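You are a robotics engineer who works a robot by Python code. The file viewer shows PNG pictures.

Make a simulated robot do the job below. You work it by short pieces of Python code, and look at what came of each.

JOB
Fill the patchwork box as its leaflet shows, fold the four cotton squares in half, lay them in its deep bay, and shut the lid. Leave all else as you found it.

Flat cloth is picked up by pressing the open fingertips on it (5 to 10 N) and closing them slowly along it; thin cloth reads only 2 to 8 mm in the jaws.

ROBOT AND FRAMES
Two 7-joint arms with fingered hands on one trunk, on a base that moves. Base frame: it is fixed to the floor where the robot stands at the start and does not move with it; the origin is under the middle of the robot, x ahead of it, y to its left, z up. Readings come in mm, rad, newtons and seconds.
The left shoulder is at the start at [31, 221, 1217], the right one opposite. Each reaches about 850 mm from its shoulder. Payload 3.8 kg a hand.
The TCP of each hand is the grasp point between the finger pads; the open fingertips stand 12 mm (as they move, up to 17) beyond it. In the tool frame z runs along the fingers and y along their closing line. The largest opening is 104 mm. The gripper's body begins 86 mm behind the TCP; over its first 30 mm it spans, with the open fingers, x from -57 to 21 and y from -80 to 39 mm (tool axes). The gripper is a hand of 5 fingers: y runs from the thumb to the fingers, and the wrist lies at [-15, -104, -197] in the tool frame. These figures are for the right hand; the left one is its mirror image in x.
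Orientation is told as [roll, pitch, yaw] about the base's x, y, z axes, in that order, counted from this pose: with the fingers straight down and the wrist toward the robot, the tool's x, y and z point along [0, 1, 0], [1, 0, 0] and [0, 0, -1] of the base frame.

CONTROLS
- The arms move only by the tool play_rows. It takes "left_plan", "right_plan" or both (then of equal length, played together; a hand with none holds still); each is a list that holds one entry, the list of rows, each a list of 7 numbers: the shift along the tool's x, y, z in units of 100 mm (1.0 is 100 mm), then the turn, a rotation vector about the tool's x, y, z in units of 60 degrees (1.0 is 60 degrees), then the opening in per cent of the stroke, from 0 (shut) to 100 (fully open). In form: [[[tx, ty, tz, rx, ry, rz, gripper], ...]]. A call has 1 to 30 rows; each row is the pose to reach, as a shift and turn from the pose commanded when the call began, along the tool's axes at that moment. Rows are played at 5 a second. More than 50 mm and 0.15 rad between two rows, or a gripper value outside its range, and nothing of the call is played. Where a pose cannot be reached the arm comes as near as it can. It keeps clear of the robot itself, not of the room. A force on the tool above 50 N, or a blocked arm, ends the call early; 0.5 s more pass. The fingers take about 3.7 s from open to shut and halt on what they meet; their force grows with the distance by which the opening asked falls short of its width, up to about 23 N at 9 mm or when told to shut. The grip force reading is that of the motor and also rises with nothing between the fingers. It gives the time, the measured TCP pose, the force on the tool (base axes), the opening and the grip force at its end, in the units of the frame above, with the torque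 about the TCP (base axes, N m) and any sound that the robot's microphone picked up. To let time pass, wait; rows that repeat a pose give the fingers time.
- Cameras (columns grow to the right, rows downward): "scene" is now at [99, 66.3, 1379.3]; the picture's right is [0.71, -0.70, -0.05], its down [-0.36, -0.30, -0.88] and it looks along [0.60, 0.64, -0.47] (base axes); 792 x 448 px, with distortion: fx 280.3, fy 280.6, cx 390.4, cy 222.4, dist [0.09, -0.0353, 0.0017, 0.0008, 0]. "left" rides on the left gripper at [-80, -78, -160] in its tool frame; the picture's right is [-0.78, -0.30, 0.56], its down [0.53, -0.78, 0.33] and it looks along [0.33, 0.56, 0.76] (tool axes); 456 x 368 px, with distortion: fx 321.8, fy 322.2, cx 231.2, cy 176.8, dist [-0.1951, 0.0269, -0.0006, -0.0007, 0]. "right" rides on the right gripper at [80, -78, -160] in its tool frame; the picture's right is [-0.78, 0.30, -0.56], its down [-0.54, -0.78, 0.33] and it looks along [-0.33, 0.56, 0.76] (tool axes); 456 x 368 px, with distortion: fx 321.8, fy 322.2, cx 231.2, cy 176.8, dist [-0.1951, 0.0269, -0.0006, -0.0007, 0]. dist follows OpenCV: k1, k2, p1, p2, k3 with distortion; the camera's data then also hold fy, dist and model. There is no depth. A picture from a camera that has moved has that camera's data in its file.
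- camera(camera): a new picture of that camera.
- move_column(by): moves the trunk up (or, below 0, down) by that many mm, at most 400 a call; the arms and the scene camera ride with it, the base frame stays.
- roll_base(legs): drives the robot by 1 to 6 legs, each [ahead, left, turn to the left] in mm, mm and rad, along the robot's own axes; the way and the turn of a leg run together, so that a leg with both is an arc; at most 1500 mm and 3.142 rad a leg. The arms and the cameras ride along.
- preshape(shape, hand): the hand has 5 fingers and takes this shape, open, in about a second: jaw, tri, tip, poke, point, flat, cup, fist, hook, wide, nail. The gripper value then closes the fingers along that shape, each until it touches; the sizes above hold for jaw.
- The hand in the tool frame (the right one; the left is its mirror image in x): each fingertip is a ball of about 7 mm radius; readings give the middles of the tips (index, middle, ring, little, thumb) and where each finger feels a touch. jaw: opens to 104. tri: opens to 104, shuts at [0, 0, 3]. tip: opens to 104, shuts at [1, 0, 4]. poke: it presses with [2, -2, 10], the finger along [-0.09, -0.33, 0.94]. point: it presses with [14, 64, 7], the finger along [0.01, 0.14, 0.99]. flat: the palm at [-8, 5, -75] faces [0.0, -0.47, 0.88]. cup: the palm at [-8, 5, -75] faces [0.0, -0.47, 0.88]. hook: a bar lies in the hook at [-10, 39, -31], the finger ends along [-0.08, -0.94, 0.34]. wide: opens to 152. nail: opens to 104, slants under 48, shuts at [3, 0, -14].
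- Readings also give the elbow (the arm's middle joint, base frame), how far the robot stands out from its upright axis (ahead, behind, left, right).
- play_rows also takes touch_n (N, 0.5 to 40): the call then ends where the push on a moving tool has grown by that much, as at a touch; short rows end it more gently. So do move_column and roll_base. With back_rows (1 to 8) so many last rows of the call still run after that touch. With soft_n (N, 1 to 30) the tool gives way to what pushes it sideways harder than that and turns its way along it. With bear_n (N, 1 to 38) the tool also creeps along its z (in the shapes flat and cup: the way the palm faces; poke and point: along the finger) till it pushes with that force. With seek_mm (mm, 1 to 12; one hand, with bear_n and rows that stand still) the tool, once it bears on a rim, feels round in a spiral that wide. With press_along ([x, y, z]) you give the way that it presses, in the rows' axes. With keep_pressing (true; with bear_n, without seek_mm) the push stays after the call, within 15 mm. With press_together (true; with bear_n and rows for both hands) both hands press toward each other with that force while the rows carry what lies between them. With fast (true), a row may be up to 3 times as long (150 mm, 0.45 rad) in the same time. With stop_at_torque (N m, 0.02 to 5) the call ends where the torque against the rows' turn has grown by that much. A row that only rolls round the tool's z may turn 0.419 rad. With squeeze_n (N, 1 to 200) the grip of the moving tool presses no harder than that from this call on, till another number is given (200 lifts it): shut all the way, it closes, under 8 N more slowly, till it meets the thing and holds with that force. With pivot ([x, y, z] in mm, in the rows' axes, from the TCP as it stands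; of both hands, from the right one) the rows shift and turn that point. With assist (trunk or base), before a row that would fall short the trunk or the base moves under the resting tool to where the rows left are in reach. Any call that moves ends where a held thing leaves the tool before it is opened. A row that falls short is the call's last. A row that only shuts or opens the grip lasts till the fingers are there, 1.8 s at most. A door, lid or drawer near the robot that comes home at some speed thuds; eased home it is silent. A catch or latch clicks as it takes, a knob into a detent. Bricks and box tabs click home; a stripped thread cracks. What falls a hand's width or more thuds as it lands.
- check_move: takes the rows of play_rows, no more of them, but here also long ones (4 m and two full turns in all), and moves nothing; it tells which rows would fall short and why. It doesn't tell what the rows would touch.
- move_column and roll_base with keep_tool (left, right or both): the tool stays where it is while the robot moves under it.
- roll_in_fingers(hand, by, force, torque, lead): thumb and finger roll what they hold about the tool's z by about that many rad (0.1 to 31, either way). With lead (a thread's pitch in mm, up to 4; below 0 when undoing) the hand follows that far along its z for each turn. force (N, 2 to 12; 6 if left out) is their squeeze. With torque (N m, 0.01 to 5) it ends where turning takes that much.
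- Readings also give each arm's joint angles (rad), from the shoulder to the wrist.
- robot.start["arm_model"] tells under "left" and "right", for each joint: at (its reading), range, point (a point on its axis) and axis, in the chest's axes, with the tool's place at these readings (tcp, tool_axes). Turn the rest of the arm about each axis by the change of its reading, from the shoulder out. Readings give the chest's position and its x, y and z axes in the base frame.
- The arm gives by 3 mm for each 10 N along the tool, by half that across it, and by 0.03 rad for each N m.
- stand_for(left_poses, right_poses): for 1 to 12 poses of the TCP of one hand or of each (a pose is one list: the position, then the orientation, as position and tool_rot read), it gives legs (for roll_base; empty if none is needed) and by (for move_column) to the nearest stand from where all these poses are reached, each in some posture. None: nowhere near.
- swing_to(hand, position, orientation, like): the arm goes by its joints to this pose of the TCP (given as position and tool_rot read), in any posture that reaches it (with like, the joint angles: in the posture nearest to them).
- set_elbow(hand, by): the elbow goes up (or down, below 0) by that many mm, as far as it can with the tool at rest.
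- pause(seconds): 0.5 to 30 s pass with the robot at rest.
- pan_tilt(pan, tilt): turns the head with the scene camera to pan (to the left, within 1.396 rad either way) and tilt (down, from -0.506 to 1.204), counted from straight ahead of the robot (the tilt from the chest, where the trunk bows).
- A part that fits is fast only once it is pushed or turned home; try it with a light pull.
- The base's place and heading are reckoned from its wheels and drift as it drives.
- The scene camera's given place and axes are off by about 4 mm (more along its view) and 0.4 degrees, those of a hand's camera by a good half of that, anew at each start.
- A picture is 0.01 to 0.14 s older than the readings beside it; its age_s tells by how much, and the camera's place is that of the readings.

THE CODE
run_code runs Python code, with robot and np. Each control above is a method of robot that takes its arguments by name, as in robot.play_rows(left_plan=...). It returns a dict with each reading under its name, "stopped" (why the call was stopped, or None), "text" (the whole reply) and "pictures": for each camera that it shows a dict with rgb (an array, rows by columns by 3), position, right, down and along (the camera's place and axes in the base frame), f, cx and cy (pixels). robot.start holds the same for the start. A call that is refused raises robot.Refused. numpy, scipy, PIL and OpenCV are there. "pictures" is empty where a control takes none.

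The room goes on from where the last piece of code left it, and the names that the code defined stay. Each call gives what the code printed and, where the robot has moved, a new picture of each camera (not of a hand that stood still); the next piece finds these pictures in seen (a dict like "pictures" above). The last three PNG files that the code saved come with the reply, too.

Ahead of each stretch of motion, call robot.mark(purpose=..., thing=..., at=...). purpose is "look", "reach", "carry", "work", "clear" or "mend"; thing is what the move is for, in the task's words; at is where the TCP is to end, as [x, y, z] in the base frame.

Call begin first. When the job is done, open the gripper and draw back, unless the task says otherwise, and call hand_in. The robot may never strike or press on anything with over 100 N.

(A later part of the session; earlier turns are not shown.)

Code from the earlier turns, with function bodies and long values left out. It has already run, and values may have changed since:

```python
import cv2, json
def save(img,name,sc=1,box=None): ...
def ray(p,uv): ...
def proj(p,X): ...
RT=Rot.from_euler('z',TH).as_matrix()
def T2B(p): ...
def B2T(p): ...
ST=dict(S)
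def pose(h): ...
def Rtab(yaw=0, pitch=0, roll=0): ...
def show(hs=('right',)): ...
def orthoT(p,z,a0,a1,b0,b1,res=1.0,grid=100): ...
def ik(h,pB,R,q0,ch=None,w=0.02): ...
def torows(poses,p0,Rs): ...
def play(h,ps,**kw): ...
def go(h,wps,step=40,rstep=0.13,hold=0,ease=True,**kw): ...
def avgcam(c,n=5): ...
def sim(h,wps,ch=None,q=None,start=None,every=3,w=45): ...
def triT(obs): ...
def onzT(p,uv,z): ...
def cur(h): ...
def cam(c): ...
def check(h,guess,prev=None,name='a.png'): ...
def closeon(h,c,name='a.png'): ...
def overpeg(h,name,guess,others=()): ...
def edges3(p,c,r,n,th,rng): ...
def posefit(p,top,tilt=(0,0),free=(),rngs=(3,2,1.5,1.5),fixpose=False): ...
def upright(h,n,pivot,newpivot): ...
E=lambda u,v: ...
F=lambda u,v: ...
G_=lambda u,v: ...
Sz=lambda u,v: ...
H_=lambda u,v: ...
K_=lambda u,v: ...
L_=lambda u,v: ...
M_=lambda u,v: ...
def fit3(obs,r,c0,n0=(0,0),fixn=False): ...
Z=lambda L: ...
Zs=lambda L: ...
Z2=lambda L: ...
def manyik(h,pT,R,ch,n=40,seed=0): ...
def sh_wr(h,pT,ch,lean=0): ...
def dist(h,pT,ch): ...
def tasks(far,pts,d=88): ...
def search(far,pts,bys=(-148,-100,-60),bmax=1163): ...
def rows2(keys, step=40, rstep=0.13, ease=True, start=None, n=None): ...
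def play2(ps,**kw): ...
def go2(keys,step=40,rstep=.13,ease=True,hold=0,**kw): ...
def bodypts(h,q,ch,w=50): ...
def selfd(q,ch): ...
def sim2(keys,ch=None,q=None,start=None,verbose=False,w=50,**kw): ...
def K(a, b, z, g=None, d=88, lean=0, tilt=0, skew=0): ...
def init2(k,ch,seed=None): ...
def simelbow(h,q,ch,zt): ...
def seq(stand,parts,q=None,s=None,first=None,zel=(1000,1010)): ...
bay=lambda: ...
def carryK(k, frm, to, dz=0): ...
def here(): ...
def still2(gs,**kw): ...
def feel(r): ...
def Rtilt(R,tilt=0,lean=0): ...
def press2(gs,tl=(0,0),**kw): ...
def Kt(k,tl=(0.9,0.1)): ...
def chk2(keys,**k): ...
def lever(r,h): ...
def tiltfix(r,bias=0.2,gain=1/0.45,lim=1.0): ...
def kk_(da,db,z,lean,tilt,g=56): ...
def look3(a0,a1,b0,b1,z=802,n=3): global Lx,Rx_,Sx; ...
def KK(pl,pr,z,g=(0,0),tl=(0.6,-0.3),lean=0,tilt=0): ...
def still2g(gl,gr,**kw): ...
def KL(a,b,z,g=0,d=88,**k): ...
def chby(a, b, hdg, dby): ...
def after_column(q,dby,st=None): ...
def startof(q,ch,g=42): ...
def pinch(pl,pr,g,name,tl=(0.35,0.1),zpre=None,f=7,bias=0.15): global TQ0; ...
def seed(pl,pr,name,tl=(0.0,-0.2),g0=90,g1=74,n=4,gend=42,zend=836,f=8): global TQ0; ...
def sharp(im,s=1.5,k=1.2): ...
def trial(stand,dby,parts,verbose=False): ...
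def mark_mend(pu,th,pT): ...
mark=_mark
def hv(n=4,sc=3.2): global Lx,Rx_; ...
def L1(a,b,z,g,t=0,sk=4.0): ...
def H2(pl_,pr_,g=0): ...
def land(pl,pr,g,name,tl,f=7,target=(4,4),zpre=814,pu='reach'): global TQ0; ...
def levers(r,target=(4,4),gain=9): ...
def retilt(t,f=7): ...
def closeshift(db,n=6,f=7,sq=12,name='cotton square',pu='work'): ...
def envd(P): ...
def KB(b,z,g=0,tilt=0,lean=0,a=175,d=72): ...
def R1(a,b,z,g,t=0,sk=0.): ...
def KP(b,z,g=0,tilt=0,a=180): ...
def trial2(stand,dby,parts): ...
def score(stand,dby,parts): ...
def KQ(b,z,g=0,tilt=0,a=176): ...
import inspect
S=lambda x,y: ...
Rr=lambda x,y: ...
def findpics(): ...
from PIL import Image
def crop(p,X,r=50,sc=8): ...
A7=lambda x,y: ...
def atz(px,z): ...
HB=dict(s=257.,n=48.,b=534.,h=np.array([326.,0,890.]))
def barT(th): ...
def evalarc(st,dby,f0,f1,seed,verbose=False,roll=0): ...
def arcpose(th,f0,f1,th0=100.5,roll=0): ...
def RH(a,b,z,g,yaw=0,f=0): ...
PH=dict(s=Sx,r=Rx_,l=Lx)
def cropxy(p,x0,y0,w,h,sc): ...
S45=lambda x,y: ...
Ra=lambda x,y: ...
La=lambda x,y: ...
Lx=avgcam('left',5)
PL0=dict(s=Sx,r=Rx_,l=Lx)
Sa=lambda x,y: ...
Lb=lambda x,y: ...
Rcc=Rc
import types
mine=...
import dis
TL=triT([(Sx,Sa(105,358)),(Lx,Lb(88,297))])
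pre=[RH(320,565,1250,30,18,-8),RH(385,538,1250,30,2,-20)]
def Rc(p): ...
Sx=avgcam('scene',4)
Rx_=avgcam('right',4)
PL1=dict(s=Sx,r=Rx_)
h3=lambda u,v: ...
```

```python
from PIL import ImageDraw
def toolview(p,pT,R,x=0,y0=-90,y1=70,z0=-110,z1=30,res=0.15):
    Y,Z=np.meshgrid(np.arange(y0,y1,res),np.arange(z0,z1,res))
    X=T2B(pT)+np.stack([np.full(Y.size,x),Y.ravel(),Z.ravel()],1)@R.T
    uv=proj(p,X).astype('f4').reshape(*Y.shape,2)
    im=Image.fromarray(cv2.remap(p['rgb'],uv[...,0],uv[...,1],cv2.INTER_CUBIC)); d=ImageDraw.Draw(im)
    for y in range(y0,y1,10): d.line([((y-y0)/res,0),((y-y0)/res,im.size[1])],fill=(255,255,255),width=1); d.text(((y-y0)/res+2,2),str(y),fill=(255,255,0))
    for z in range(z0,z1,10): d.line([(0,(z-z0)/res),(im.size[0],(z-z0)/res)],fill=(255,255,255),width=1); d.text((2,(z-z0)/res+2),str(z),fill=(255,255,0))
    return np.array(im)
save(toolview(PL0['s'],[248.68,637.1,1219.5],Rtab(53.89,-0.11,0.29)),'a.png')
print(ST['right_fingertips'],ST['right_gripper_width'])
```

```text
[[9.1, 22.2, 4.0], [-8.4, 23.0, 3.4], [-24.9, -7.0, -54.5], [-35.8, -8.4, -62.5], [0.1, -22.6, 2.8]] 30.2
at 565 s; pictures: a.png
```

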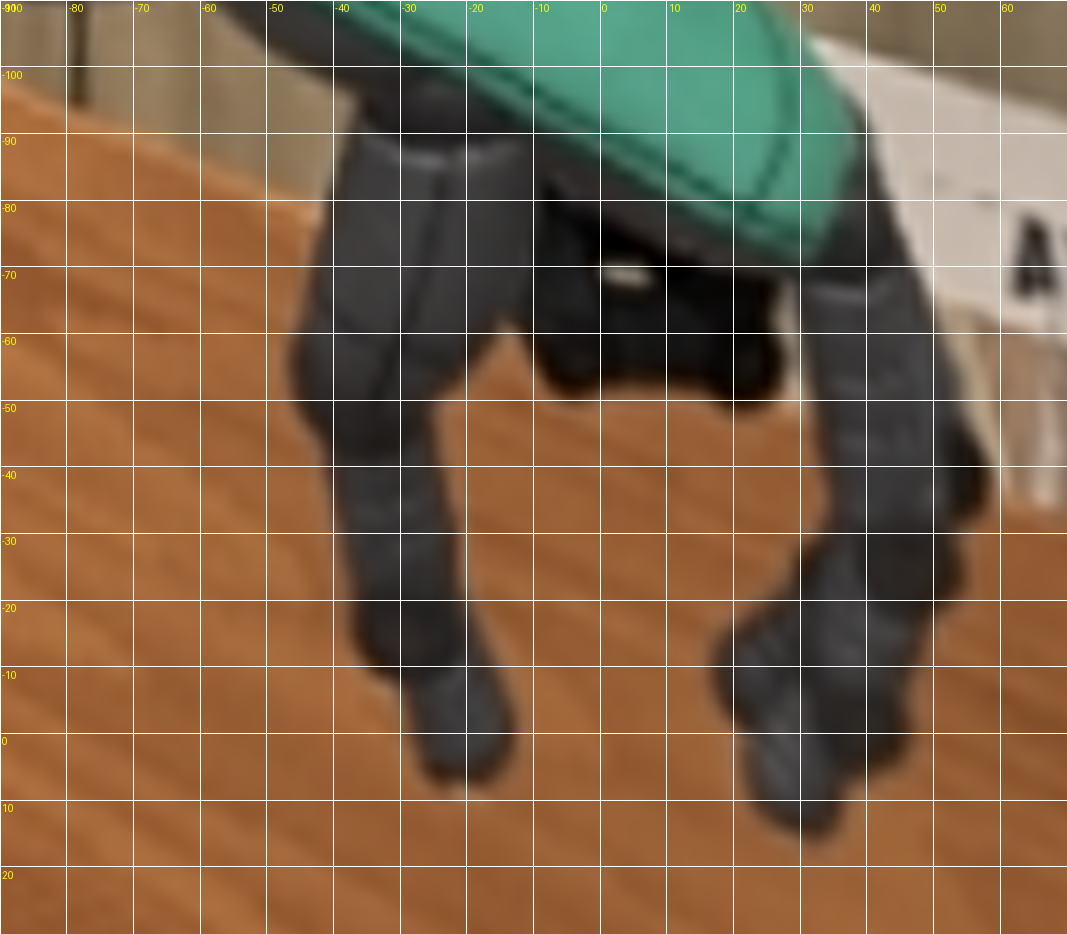

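```python
YAW=1.2
BAR=np.array([413.5,542.5,1147.])
def atbar(bar,yb,zb,f,g,xb=0.):
    R=Rtab(YAW,-f,0); M=RT.T@R
    return (np.array(bar)-M@np.array([xb,yb,zb]),R,g)
app=[RH(422,541,1228,22,YAW,-23),atbar(BAR,-1.5,48,-25,19)]
print([w[0].round() for w in app])
q=sim('right',app+[atbar(BAR,-3,-14,-25,19)],every=1,w=20)
HB.update(h=np.array([329.,0,890.]),b=542.5)
d_=BAR-HB['h']; HB['s']=d_[0]*.1822+d_[2]*.9833; HB['n']=d_[0]*.9833-d_[2]*.1822; print(HB)
for th in np.linspace(100.5,0,12):
    pT,R,_=atbar(barT(th),1,-13,-15-10*th/100.5,0); q,e,er,el,wr=ik('right',T2B(pT),R,q); print(round(th),pT.round(),round(e),el.round(),np.round(q,2).tolist())
```

```text
[array([ 422.,  541., 1228.]), array([ 435.,  543., 1190.])]
0 [ 404.  540. 1243.] e0 el [  93.  443. 1323.] ((182, 'lid'), (48, 'lid', 0)) [1.2, 0.84, -0.64, 1.24, 0.99, -1.8, 0.3]
1 [ 428.  542. 1217.] e0 el [ 108.  468. 1327.] ((160, 'lid'), (34, 'lid', 2)) [1.25, 0.75, -0.69, 1.04, 0.94, -1.74, 0.23]
2 [ 435.  543. 1180.] e0 el [ 110.  476. 1317.] ((127, 'lid'), (12, 'handle', 2)) [1.21, 0.72, -0.71, 0.97, 0.93, -1.68, 0.21]
3 [ 421.  543. 1146.] e0 el [  96.  460. 1296.] ((91, 'lid'), (-7, 'handle', 2)) [1.1, 0.77, -0.69, 1.08, 0.95, -1.64, 0.26]
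4 [ 410.  542. 1133.] e0 el [  87.  451. 1287.] ((76, 'lid'), (-11, 'handle', 7)) [1.04, 0.81, -0.68, 1.15, 0.97, -1.63, 0.29]
{'s': np.float64(268.104), 'n': np.float64(36.26344999999999), 'b': 542.5, 'h': array([329.,   0., 890.])}
100 [ 407.  542. 1136.] 0 [  85.  448. 1287.] [1.03, 0.82, -0.68, 1.17, 0.97, -1.64, 0.3]
91 [ 365.  542. 1146.] 0 [  54.  412. 1283.] [0.9, 0.96, -0.62, 1.45, 1.05, -1.67, 0.41]
82 [ 323.  542. 1149.] 0 [  22.  381. 1288.] [0.76, 1.1, -0.55, 1.68, 1.13, -1.65, 0.52]
73 [ 280.  542. 1145.] 0 [ -14.  351. 1307.] [0.59, 1.26, -0.48, 1.89, 1.21, -1.57, 0.63]
64 [ 238.  542. 1135.] 0 [ -49.  328. 1354.] [0.4, 1.49, -0.42, 2.07, 1.31, -1.38, 0.73]
55 [ 199.  542. 1118.] 0 [ -74.  323. 1424.] [0.29, 1.76, -0.48, 2.23, 1.38, -1.11, 0.85]
46 [ 162.  542. 1095.] 0 [ -88.  328. 1462.] [0.28, 1.91, -0.63, 2.35, 1.3, -0.92, 0.97]
37 [ 130.  542. 1067.] 0 [ -93.  331. 1474.] [0.26, 1.97, -0.76, 2.45, 1.11, -0.8, 1.12]
27 [ 103.  542. 1034.] 2 [ -92.  328. 1464.] [0.25, 1.94, -0.91, 2.48, 0.86, -0.75, 1.27]
18 [ 81. 542. 996.] 0 [ -87.  323. 1442.] [0.22, 1.87, -1.05, 2.48, 0.58, -0.75, 1.43]
9 [ 66. 542. 956.] 0 [ -81.  319. 1410.] [0.18, 1.77, -1.15, 2.43, 0.35, -0.76, 1.56]
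0 [ 57. 542. 914.] 0 [ -76.  318. 1373.] [0.15, 1.65, -1.22, 2.33, 0.17, -0.77, 1.64]
at 565 s; pictures: none, as the robot has not moved
```

```python
fprof=lambda th: float(np.interp(th,[0,14,100.5],[-21,-26,-25]))
q=sim('right',app+[atbar(BAR,-3,-14,-25,19)],every=9,w=20)
for th in np.linspace(100.5,0,15):
    pT,R,_=atbar(barT(th),1,-13,fprof(th),0); q,e,er,el,wr=ik('right',T2B(pT),R,q); print(round(th),pT.round(),round(e),el.round(),np.round(q,2).tolist())
mark('reach','handle of the lid',app[-1][0])
r=go('right',app,step=22,touch_n=None) if False else go('right',app,step=22)
show(('right',)); print(ST['right_fingertips'])
Sx=avgcam('scene',4); Rx_=avgcam('right',5); PL2=dict(s=Sx,r=Rx_)
save(cropxy(Rx_,100,130,190,190,7),'a.png')
save(np.hstack([orthoT(p_,1147,370,450,490,600,0.15,10) for p_ in (PL1['r'],Rx_)]),'o.png')
print(B2T(np.array(Rx_['position'])))
```

```text
0 [ 404.  540. 1243.] e0 el [  93.  443. 1323.] ((182, 'lid'), (48, 'lid', 0)) [1.2, 0.84, -0.64, 1.24, 0.99, -1.8, 0.3]
4 [ 410.  542. 1133.] e0 el [  87.  451. 1287.] ((76, 'lid'), (-11, 'handle', 7)) [1.04, 0.81, -0.68, 1.15, 0.97, -1.63, 0.29]
100 [ 407.  542. 1136.] 0 [  85.  448. 1287.] [1.03, 0.82, -0.68, 1.17, 0.97, -1.64, 0.3]
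93 [ 374.  542. 1144.] 0 [  63.  422. 1283.] [0.94, 0.92, -0.63, 1.38, 1.03, -1.68, 0.38]
86 [ 341.  542. 1149.] 0 [  41.  398. 1284.] [0.84, 1.02, -0.59, 1.56, 1.09, -1.69, 0.46]
79 [ 307.  542. 1149.] 0 [  16.  376. 1290.] [0.73, 1.12, -0.54, 1.72, 1.16, -1.68, 0.54]
72 [ 273.  542. 1145.] 0 [ -10.  355. 1304.] [0.61, 1.24, -0.49, 1.86, 1.23, -1.62, 0.62]
65 [ 240.  542. 1136.] 0 [ -35.  336. 1330.] [0.47, 1.38, -0.44, 2.0, 1.31, -1.52, 0.69]
57 [ 209.  542. 1124.] 0 [ -58.  324. 1374.] [0.34, 1.57, -0.43, 2.12, 1.38, -1.35, 0.76]
50 [ 179.  542. 1108.] 0 [ -72.  323. 1420.] [0.27, 1.74, -0.49, 2.22, 1.42, -1.16, 0.82]
43 [ 151.  542. 1088.] 0 [ -80.  325. 1445.] [0.25, 1.85, -0.59, 2.31, 1.39, -1.02, 0.89]
36 [ 127.  542. 1065.] 0 [ -83.  327. 1455.] [0.23, 1.89, -0.68, 2.37, 1.3, -0.93, 0.97]
29 [ 105.  542. 1039.] 0 [ -82.  327. 1454.] [0.19, 1.89, -0.76, 2.4, 1.17, -0.86, 1.06]
22 [  86.  542. 1011.] 0 [ -78.  325. 1442.] [0.15, 1.86, -0.83, 2.41, 1.01, -0.82, 1.14]
14 [ 72. 542. 980.] 0 [ -73.  323. 1421.] [0.1, 1.79, -0.89, 2.39, 0.86, -0.81, 1.22]
7 [ 61. 542. 948.] 0 [ -72.  320. 1399.] [0.06, 1.72, -0.97, 2.36, 0.63, -0.78, 1.35]
0 [ 55. 542. 914.] 0 [ -72.  320. 1371.] [0.02, 1.64, -1.03, 2.3, 0.42, -0.77, 1.46]
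stopped: None | t 566.6 | base (array([-202.7 ,  818.05]), np.float64(11.9)) | chest [-232.02  811.16 1377.2 ] | travel [-447.0, 9.0]
right [ 435.81  542.78 1189.2 ] ypr [ 1.29 24.92  0.  ] w 18.1 gf 0.1 F [1.52 0.01 0.7 ] elbow [ 111.73  477.74 1321.  ] q [1.23, 0.714, -0.702, 0.96, 0.918, -1.698, 0.201]
[[9.0, 16.7, 3.3], [-9.5, 17.3, 4.3], [-24.9, -7.0, -54.5], [-37.0, -8.6, -61.7], [0.0, -17.0, 2.7]]
[ 430.37  623.64 1367.7 ]
at 567 s; pictures: scene, right, a.png, o.png
```

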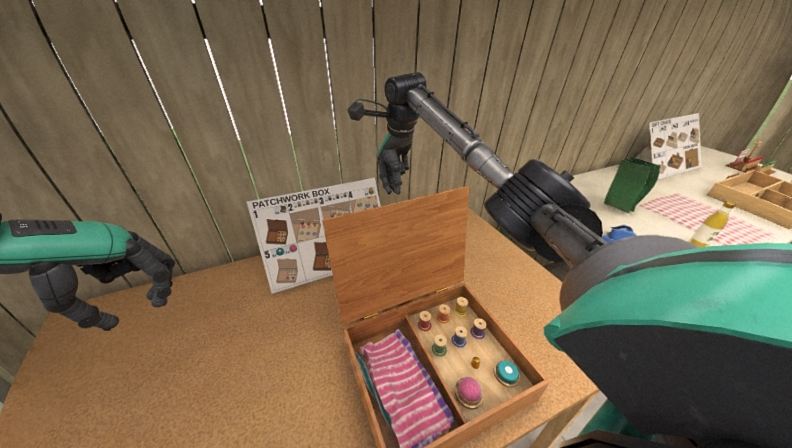

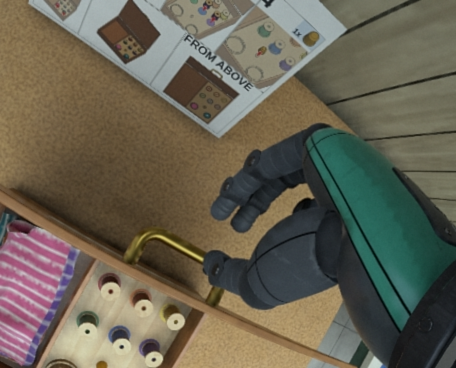

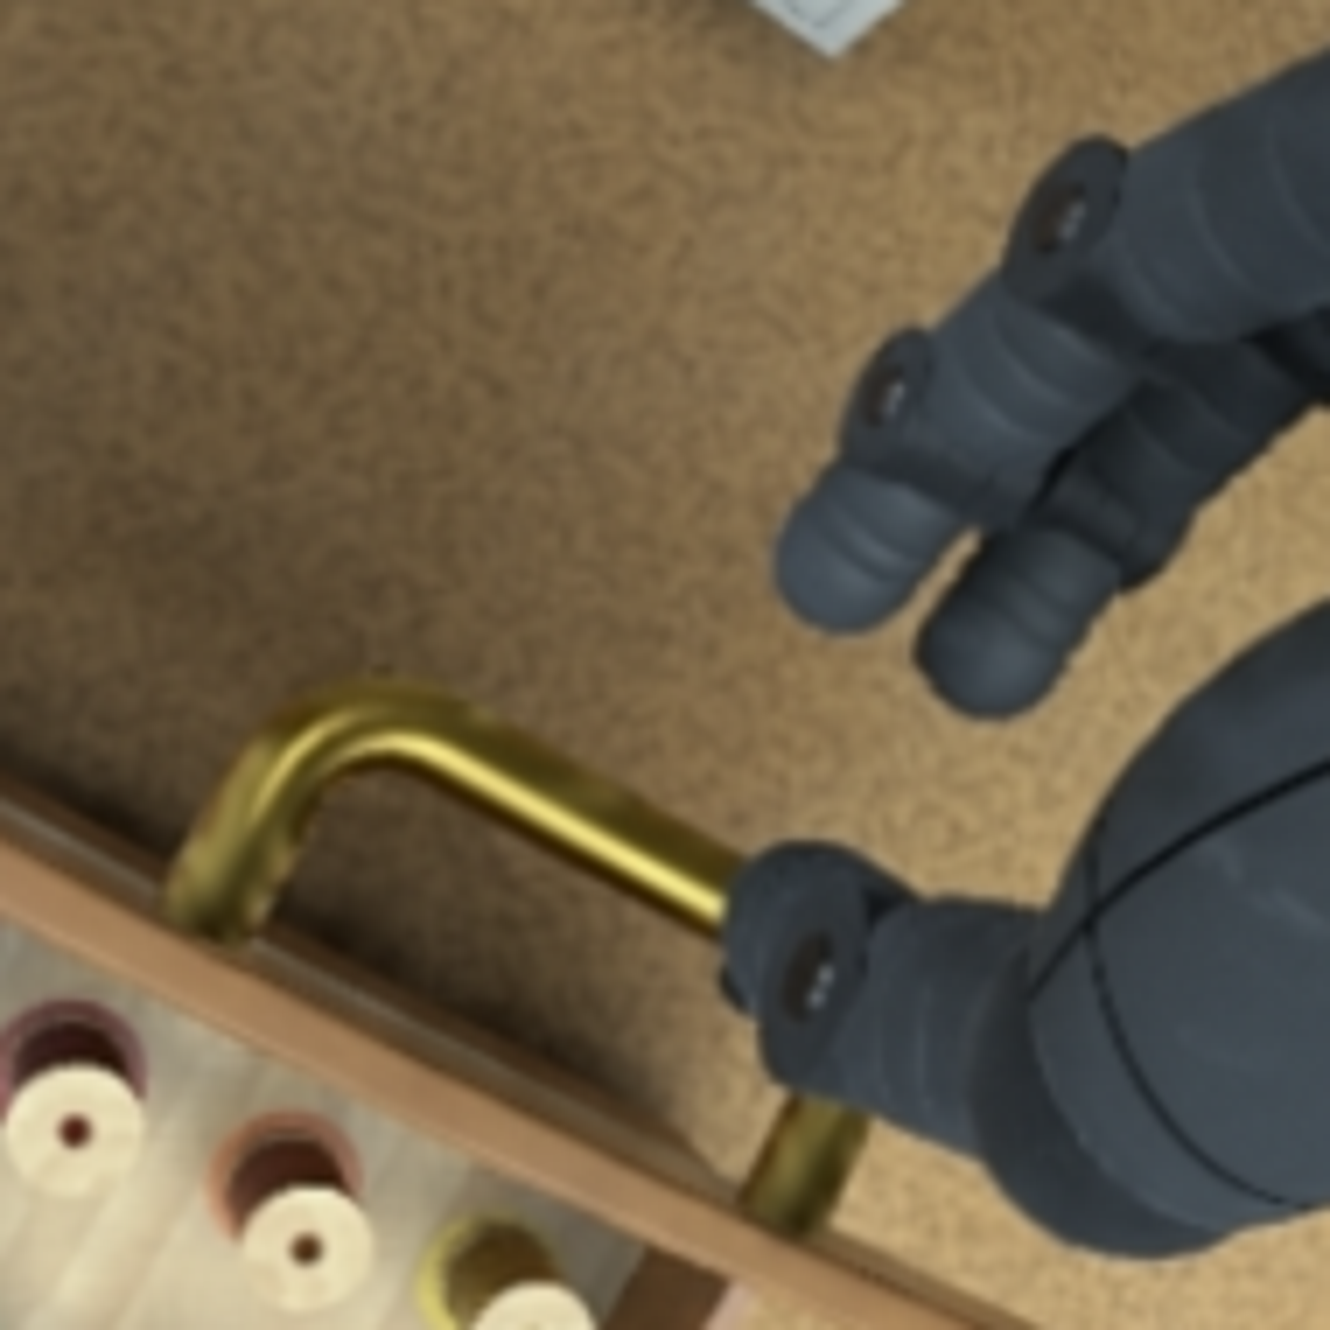

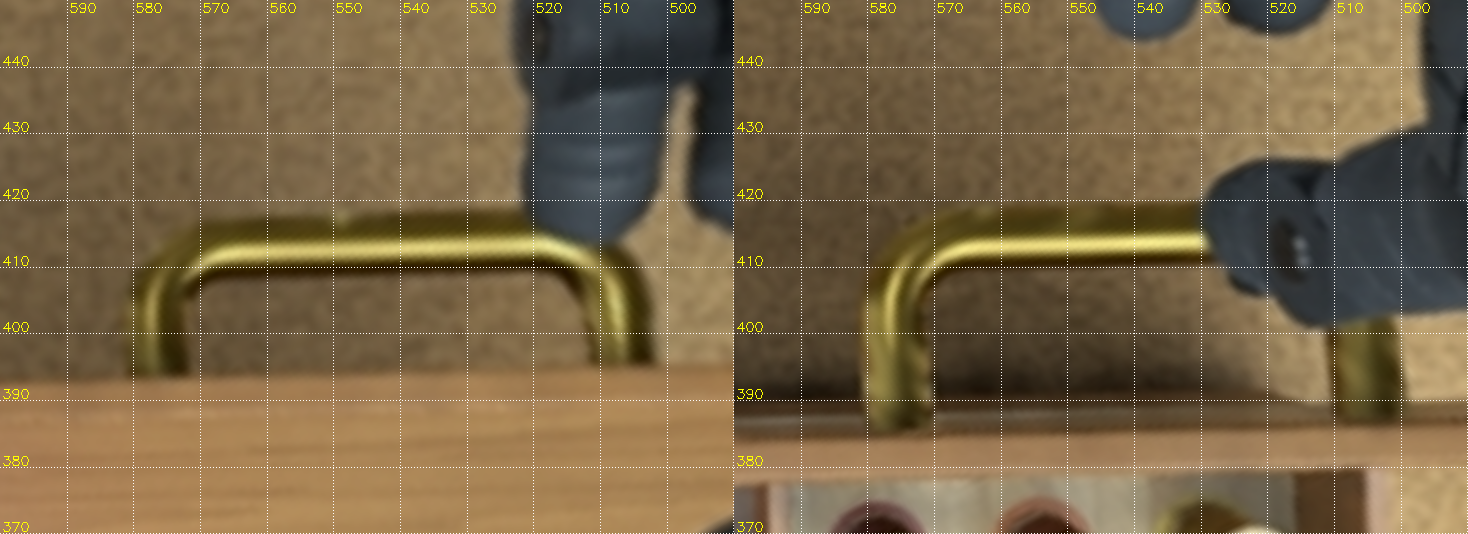

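```python
p1,p2=PL1['r'],PL2['r']
def shift(z,a0,a1,b0,b1,res=0.25):
    A=orthoT(p1,z,a0,a1,b0,b1,res,10000)[...,:3]; B=orthoT(p2,z,a0,a1,b0,b1,res,10000)[...,:3]
    A=A.astype('f4').mean(2); B=B.astype('f4').mean(2); m=int(7/res)
    r=cv2.matchTemplate(B,A[m:-m,m:-m],cv2.TM_CCOEFF_NORMED); iy,ix=np.unravel_index(r.argmax(),r.shape)
    return round(-(iy-m)*res,2),round(-(ix-m)*res,2),round(float(r.max()),2)   # (da,db) of view2 rel. view1
for nm,(a,b) in dict(red=(279,511),orange=(280,451),yellow=(281,391),green=(205,509),blue=(206,449),purple=(207,389)).items():
    print(nm,shift(877,a-22,a+22,b-22,b+22))
print('leaflet foot',shift(803,575,625,455,505),shift(803,575,625,520,600))
def prof(p,z,a0,a1,b0,b1,ax,res=.1):
    A=orthoT(p,z,a0,a1,b0,b1,res,10000)[...,:3].astype('f4'); return A
import matplotlib; matplotlib.use('Agg'); import matplotlib.pyplot as plt
fig,ax=plt.subplots(2,1,figsize=(13,9))
for p_,c in ((p1,'r'),(p2,'b')):
    bs=np.arange(490,592,.1); As=np.arange(396,401,.5)
    P=np.array([[a,b,1150.] for a in As for b in bs]); uv=proj(p_,np.array([T2B(x) for x in P])).astype('f4').reshape(len(As),len(bs),2)
    im=cv2.remap(p_['rgb'],uv[...,0],uv[...,1],cv2.INTER_CUBIC).astype('f4').mean(0); ax[0].plot(bs,im[:,2]/im[:,1],c)
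    As=np.arange(375,430,.1); bs=np.arange(540,560,1.)
    P=np.array([[a,b,1147.] for b in bs for a in As]); uv=proj(p_,np.array([T2B(x) for x in P])).astype('f4').reshape(len(bs),len(As),2)
    im=cv2.remap(p_['rgb'],uv[...,0],uv[...,1],cv2.INTER_CUBIC).astype('f4').mean(0); ax[1].plot(As,im[:,2],c)
for a_ in ax: a_.grid(True,'both'); a_.minorticks_on()
plt.tight_layout(); plt.savefig('a.png',dpi=110)
```

```text
red (np.float64(1.25), np.float64(0.0), 0.98)
orange (np.float64(1.0), np.float64(0.0), 0.98)
yellow (np.float64(1.0), np.float64(0.0), 0.99)
green (np.float64(1.0), np.float64(0.25), 0.98)
blue (np.float64(1.0), np.float64(0.25), 0.99)
purple (np.float64(1.0), np.float64(0.5), 0.96)
leaflet foot (np.float64(1.5), np.float64(-1.5), 0.99) (np.float64(1.0), np.float64(-1.25), 0.98)
Traceback (most recent call last):
  File "code292", line 12, in <module>
    import matplotlib; matplotlib.use('Agg'); import matplotlib.pyplot as plt
    ^^^^^^^^^^^^^^^^^
ModuleNotFoundError: No module named 'matplotlib'
at 567 s; pictures: none, as the robot has not moved
```

```python
BAR=np.array([414.5,541.,1146.])
ent=[atbar(BAR,-2.3,16,-25,19),atbar(BAR,-2.6,3,-25,19),atbar(BAR,-5.3,-13,-25,19)]
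mark('reach','handle of the lid',ent[-1][0])
r=go('right',ent,step=6,touch_n=4,hold=2)
show(('right',)); print(ST['right_fingertips'],ST.get('right_mean force')); print([l for l in r['text'].split('\n') if 'touch' in l or 'sound' in l])
Sx=avgcam('scene',4); Rx_=avgcam('right',5); PL3=dict(s=Sx,r=Rx_)
save(cropxy(Rx_,110,130,190,190,7),'a.png')
```

```text
stopped: None | t 569.8 | base (array([-202.7 ,  818.05]), np.float64(11.9)) | chest [-231.8   811.17 1377.2 ] | travel [-447.0, 9.0]
right [ 414.63  541.02 1132.3 ] ypr [ 1.29 24.98  0.  ] w 17.8 gf 0.1 F [2.26 0.45 0.7 ] elbow [  88.87  454.85 1287.  ] q [1.04, 0.789, -0.668, 1.126, 0.949, -1.628, 0.269]
[[9.0, 16.7, 3.3], [-9.5, 17.3, 4.3], [-24.9, -7.0, -54.5], [-37.0, -8.6, -61.7], [0.0, -17.0, 2.7]] [2.03, 1.31, 0.93]
['right_touch: [-, -, -, -, [1.0, -38.7, -29.6]]']
at 570 s; pictures: scene, right, a.png
```

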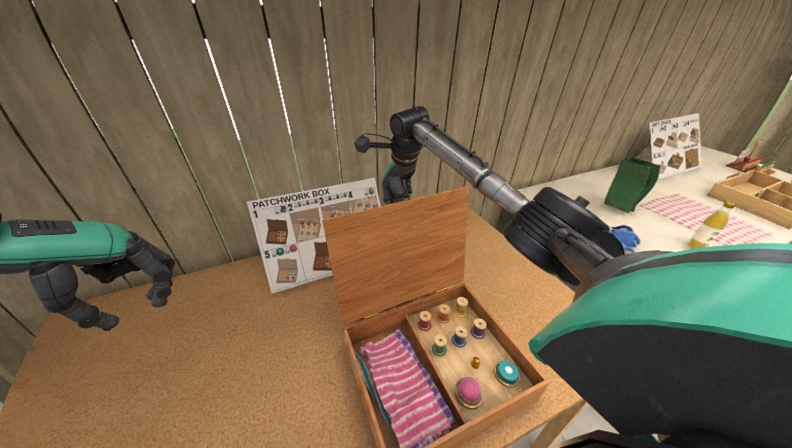

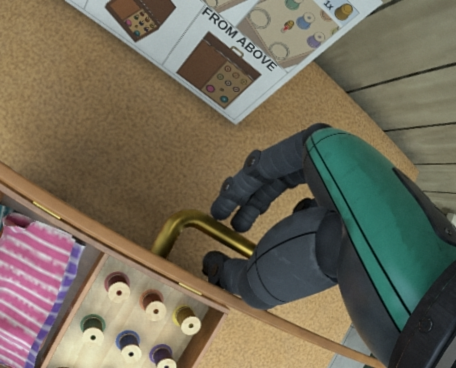

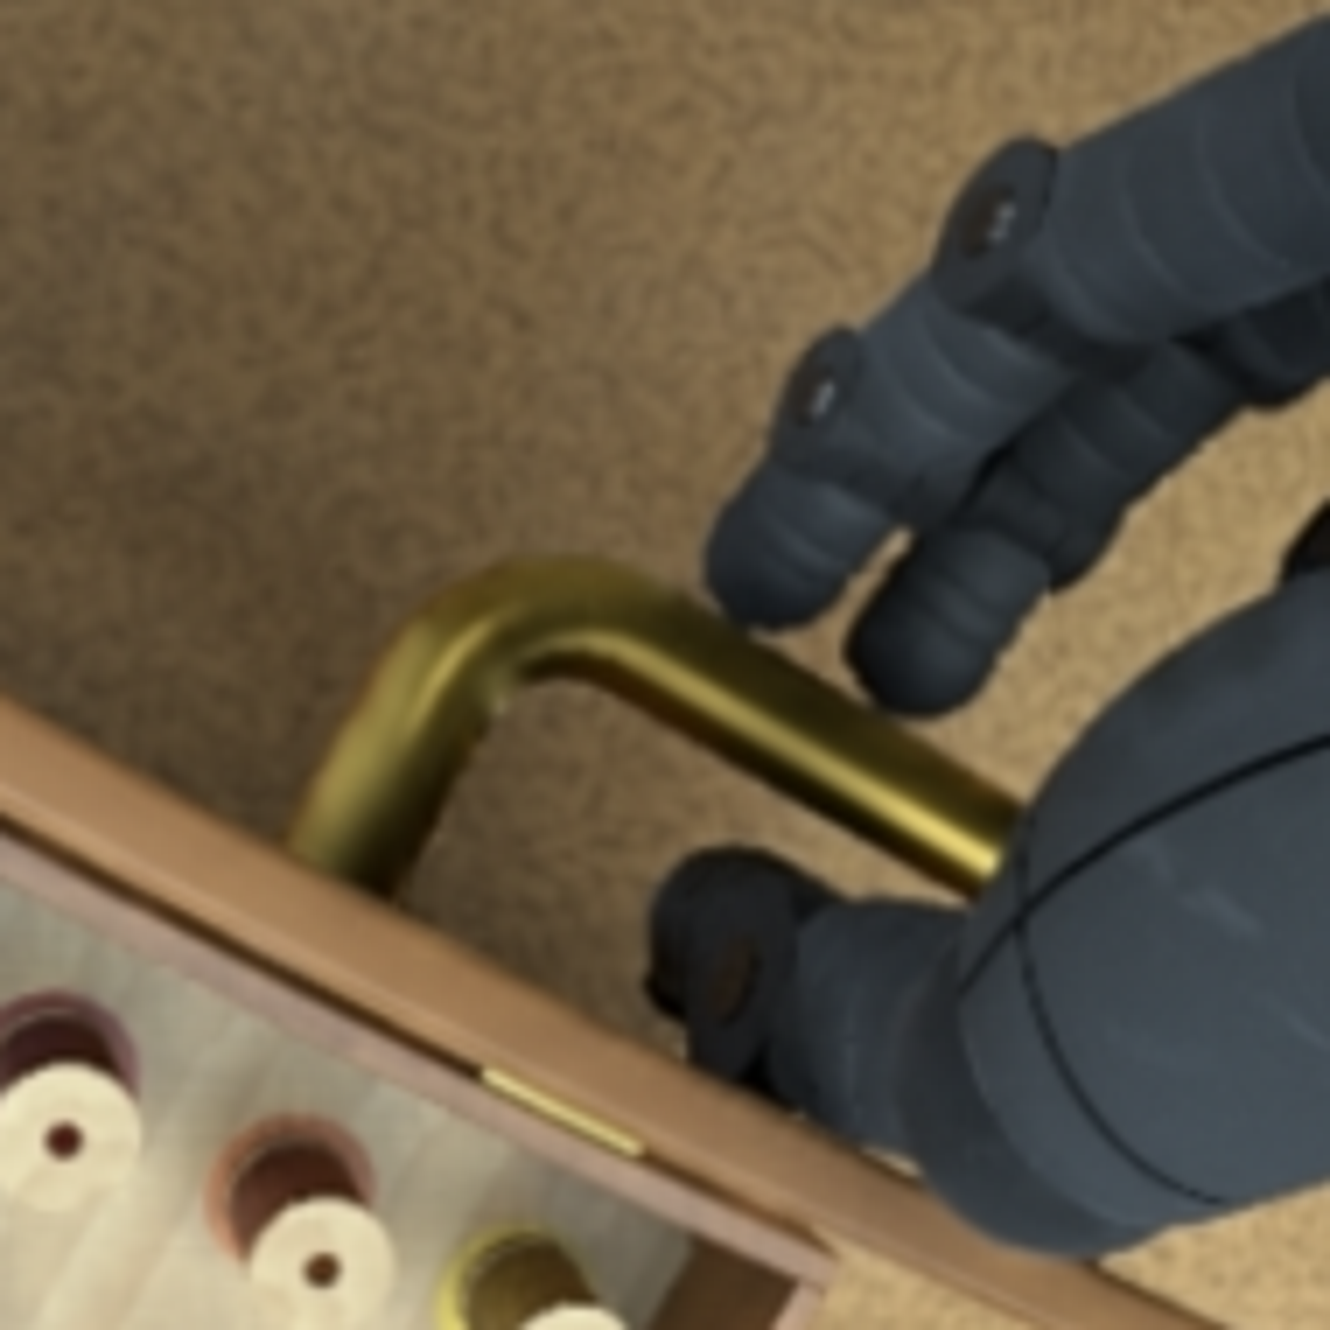

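```python
def intool(p,px,x=None,z=None):
    o,d=ray(p,px); t,R=cur('right') if False else pose('right'); o=R.T@(o-t); d=R.T@d
    s=(z-o[2])/d[2] if z is not None else (x-o[0])/d[0]; return (o+s*d).round(1)
A=lambda x,y:(x/7+110-.43,y/7+130-.43)
for z in (-5,-9,-13):
    print(z,'bar',intool(Rx_,A(800,660),z=z),intool(Rx_,A(752,757),z=z),'post',intool(Rx_,A(345,760),z=z),intool(Rx_,A(442,800),z=z))
print('edge',intool(Rx_,A(700,1060),z=-29.6),intool(Rx_,A(680,1105),z=-28))
print('index tip',intool(Rx_,A(772,563),z=3.3),'middle',intool(Rx_,A(916,650),z=4.3),'thumb',intool(Rx_,A(722,920),z=2.7))
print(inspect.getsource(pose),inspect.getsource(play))
```

```text
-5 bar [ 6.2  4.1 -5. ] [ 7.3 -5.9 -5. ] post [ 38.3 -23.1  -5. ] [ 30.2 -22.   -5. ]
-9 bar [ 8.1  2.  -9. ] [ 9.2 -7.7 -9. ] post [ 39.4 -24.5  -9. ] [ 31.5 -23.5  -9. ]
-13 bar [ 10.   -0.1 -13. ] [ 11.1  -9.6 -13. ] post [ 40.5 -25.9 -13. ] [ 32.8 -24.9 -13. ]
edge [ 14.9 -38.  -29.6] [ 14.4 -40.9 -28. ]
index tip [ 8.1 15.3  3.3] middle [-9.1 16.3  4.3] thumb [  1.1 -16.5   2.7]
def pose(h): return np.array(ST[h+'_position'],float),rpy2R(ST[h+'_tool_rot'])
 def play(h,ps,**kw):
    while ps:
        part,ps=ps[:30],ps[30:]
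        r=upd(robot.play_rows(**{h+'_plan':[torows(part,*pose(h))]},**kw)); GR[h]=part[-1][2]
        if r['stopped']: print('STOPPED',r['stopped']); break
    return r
at 570 s; pictures: none, as the robot has not moved
```

```python
HC=np.array([328.5,888.]); RAD=268.7
def barA(th):
    t=np.radians(th+7.7); return np.array([HC[0]-RAD*np.cos(t),541.-0.021*(RAD*np.cos(t)+87),HC[1]+RAD*np.sin(t)])
print(barA(101.3),barA(0))
def arcw(th,g=0,yb=5.,zb=-12.5): return atbar(barA(th),yb,zb,fprof(th),g)
ps=[arcw(101.2,14,-1,-11),arcw(101,8,1.5,-12.5),arcw(100.5,0,4,-13),arcw(99.7,0,5,-13),arcw(98.8,0,5,-13),arcw(98,0,5,-13),arcw(98,0,5,-13),arcw(98,0,5,-13)]
print([w[0].round(1) for w in ps])
mark('work','lid of the patchwork box',ps[-1][0])
r=play('right',[(T2B(w[0]),w[1],w[2]) for w in ps],touch_n=8,squeeze_n=14)
show(('right',)); print(ST['right_fingertips'],ST.get('right_mean force')); print([l for l in r['text'].split('\n') if 'touch' in l or 'sound' in l])
Sx=avgcam('scene',4); Rx_=avgcam('right',5); PL4=dict(s=Sx,r=Rx_)
save(cropxy(Rx_,110,130,190,190,7),'a.png')
```

```text
[ 415.98  541.01 1142.06] [ 62.22 533.58 924.  ]
[array([ 411.8,  540.9, 1131.8]), array([ 408. ,  540.8, 1131.8]), array([ 403.3,  540.7, 1133.2]), array([ 398.8,  540.7, 1134.7]), array([ 394.8,  540.6, 1136. ]), array([ 391.2,  540.5, 1137. ]), array([ 391.2,  540.5, 1137. ]), array([ 391.2,  540.5, 1137. ])]
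stopped: None | t 571.9 | base (array([-202.7 ,  818.05]), np.float64(11.9)) | chest [-231.93  811.12 1377.2 ] | travel [-447.0, 9.0]
right [ 390.48  540.95 1136.5 ] ypr [ 1.29 25.1   0.11] w 2.8 gf 8.7 F [ 1.08 -0.02  0.9 ] elbow [  72.87  434.81 1281.  ] q [0.965, 0.862, -0.634, 1.281, 0.988, -1.66, 0.332]
[[7.5, 5.3, 3.3], [-9.1, 4.7, 2.5], [-25.1, -4.9, -62.9], [-35.8, -7.4, -67.9], [-0.3, -3.3, 0.9]] [2.32, 0.7, 0.21]
[]
at 572 s; pictures: scene, right, a.png
```

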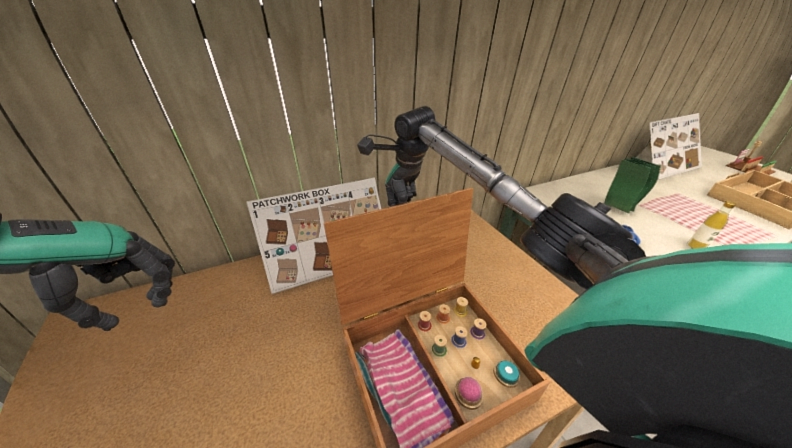

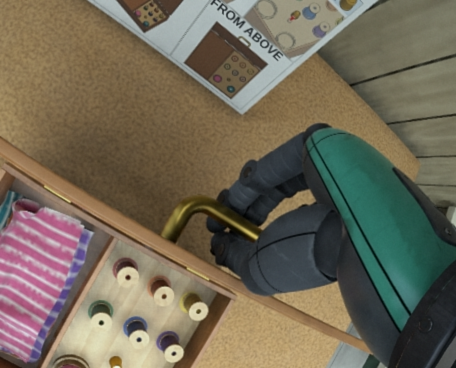

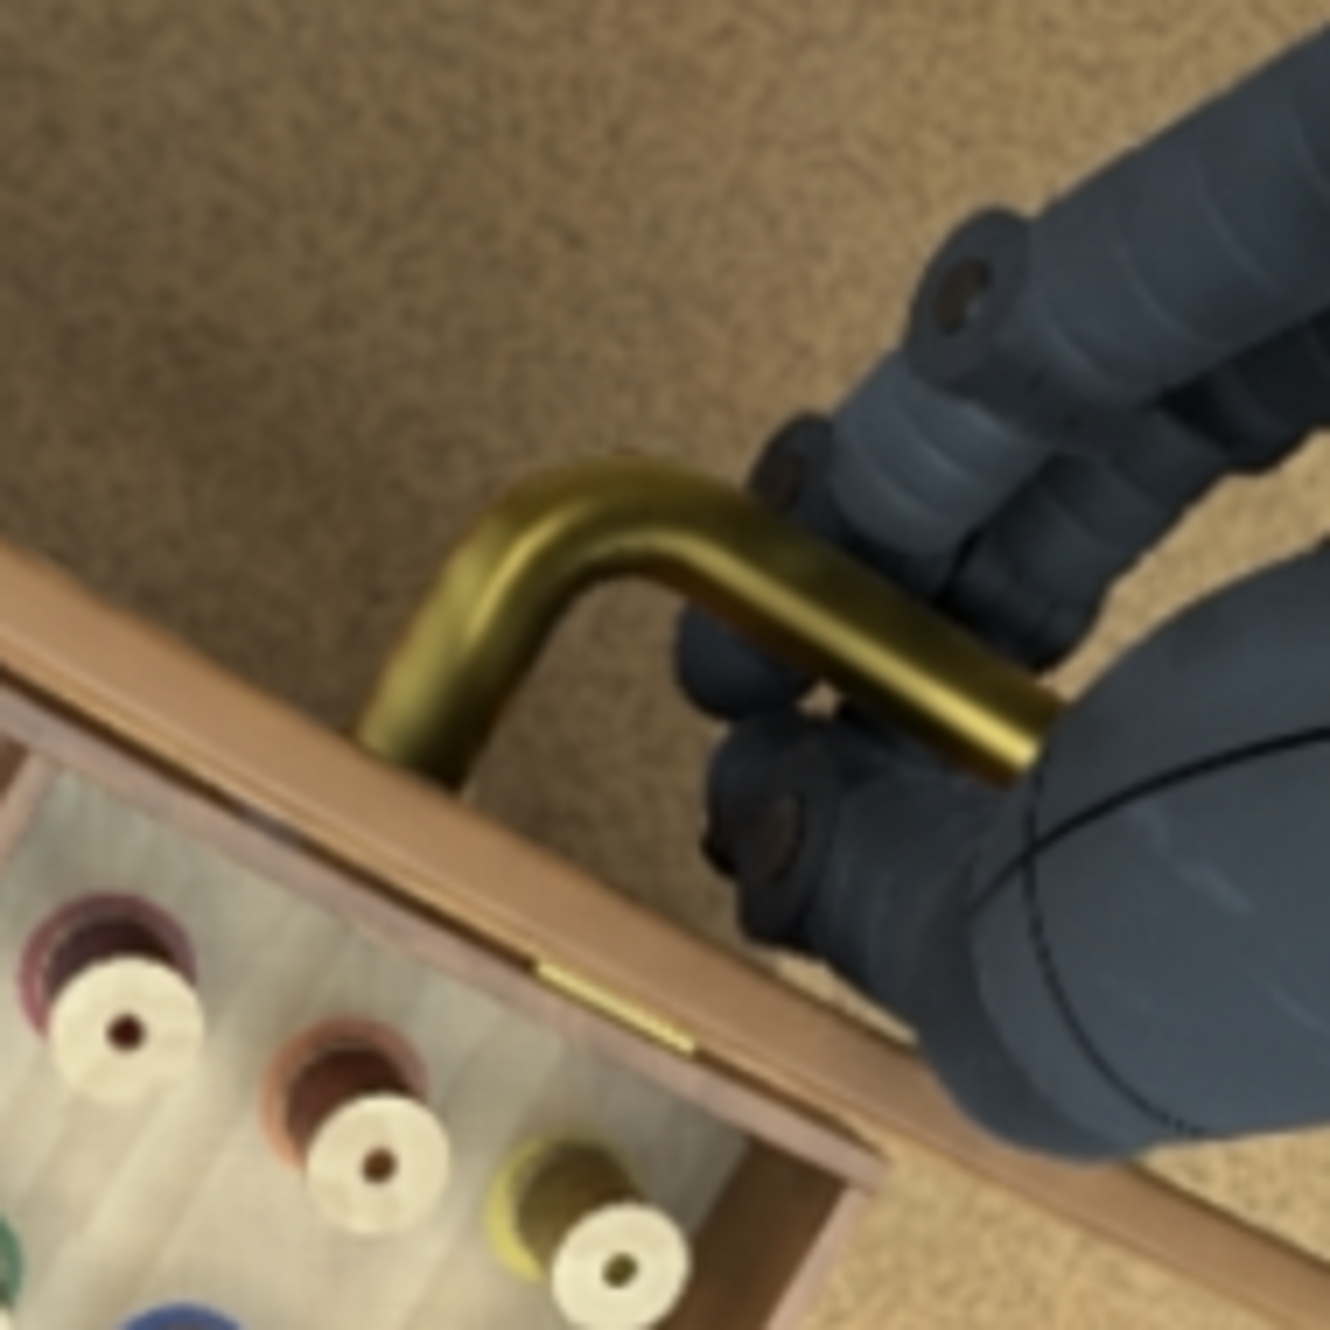

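```python
def arcrows(t0,t1,n,**k):
    w=np.ones(n); w[0]=.4; w[1]=.8; w[-2]=.75; w[-1]=.35
    ths=t0+(t1-t0)*np.cumsum(w)/w.sum(); return [(T2B(x[0]),x[1],x[2]) for x in (arcw(t,**k) for t in ths)]
ps=arcrows(98,48,16,yb=5,zb=-13)
c=robot.check_move(right_plan=[torows(ps,*pose('right'))]); print(c['text'][:400])
mark('work','lid of the patchwork box',B2T(ps[-1][0]))
r=play('right',ps+[ps[-1]])
show(('right',)); print(ST['right_fingertips'],ST.get('right_mean force')); print([l for l in r['text'].split('\n') if 'touch' in l or 'sound' in l])
Sx=avgcam('scene',4); Rx_=avgcam('right',5); PL5=dict(s=Sx,r=Rx_)
save(cropxy(Rx_,110,130,190,190,7),'a.png'); save(cropxy(Sx,300,200,300,248,5),'b.png')
```

```text
every row is in reach
right fingertips at the last pose, as now bent (base frame): [[335.0, 585.0, 1095.0], [342.0, 569.0, 1096.0], [366.0, 562.0, 1159.0], [370.0, 552.0, 1165.0], [332.0, 574.0, 1101.0]]
stopped: None | t 575.5 | base (array([-202.7 ,  818.05]), np.float64(11.9)) | chest [-231.69  810.91 1376.6 ] | travel [-447.0, 9.0]
right [ 167.2  536.  1099.7] ypr [ 0.78 25.38  0.  ] w 0.0 gf 13.9 F [ 2.68 -1.36 -1.4 ] elbow [ -82.12  323.31 1432.  ] q [0.344, 1.801, -0.614, 2.258, 1.417, -1.093, 0.836]
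[[9.1, 6.4, 4.1], [-9.2, 3.2, 1.3], [-25.4, -4.5, -64.7], [-36.8, -5.8, -70.3], [1.0, -1.0, 1.3]] [2.32, 0.7, 0.21]
['right_touch: [[10.1, 8.0, -14.5], -, -, -, -]']
at 576 s; pictures: scene, right, a.png, b.png
```

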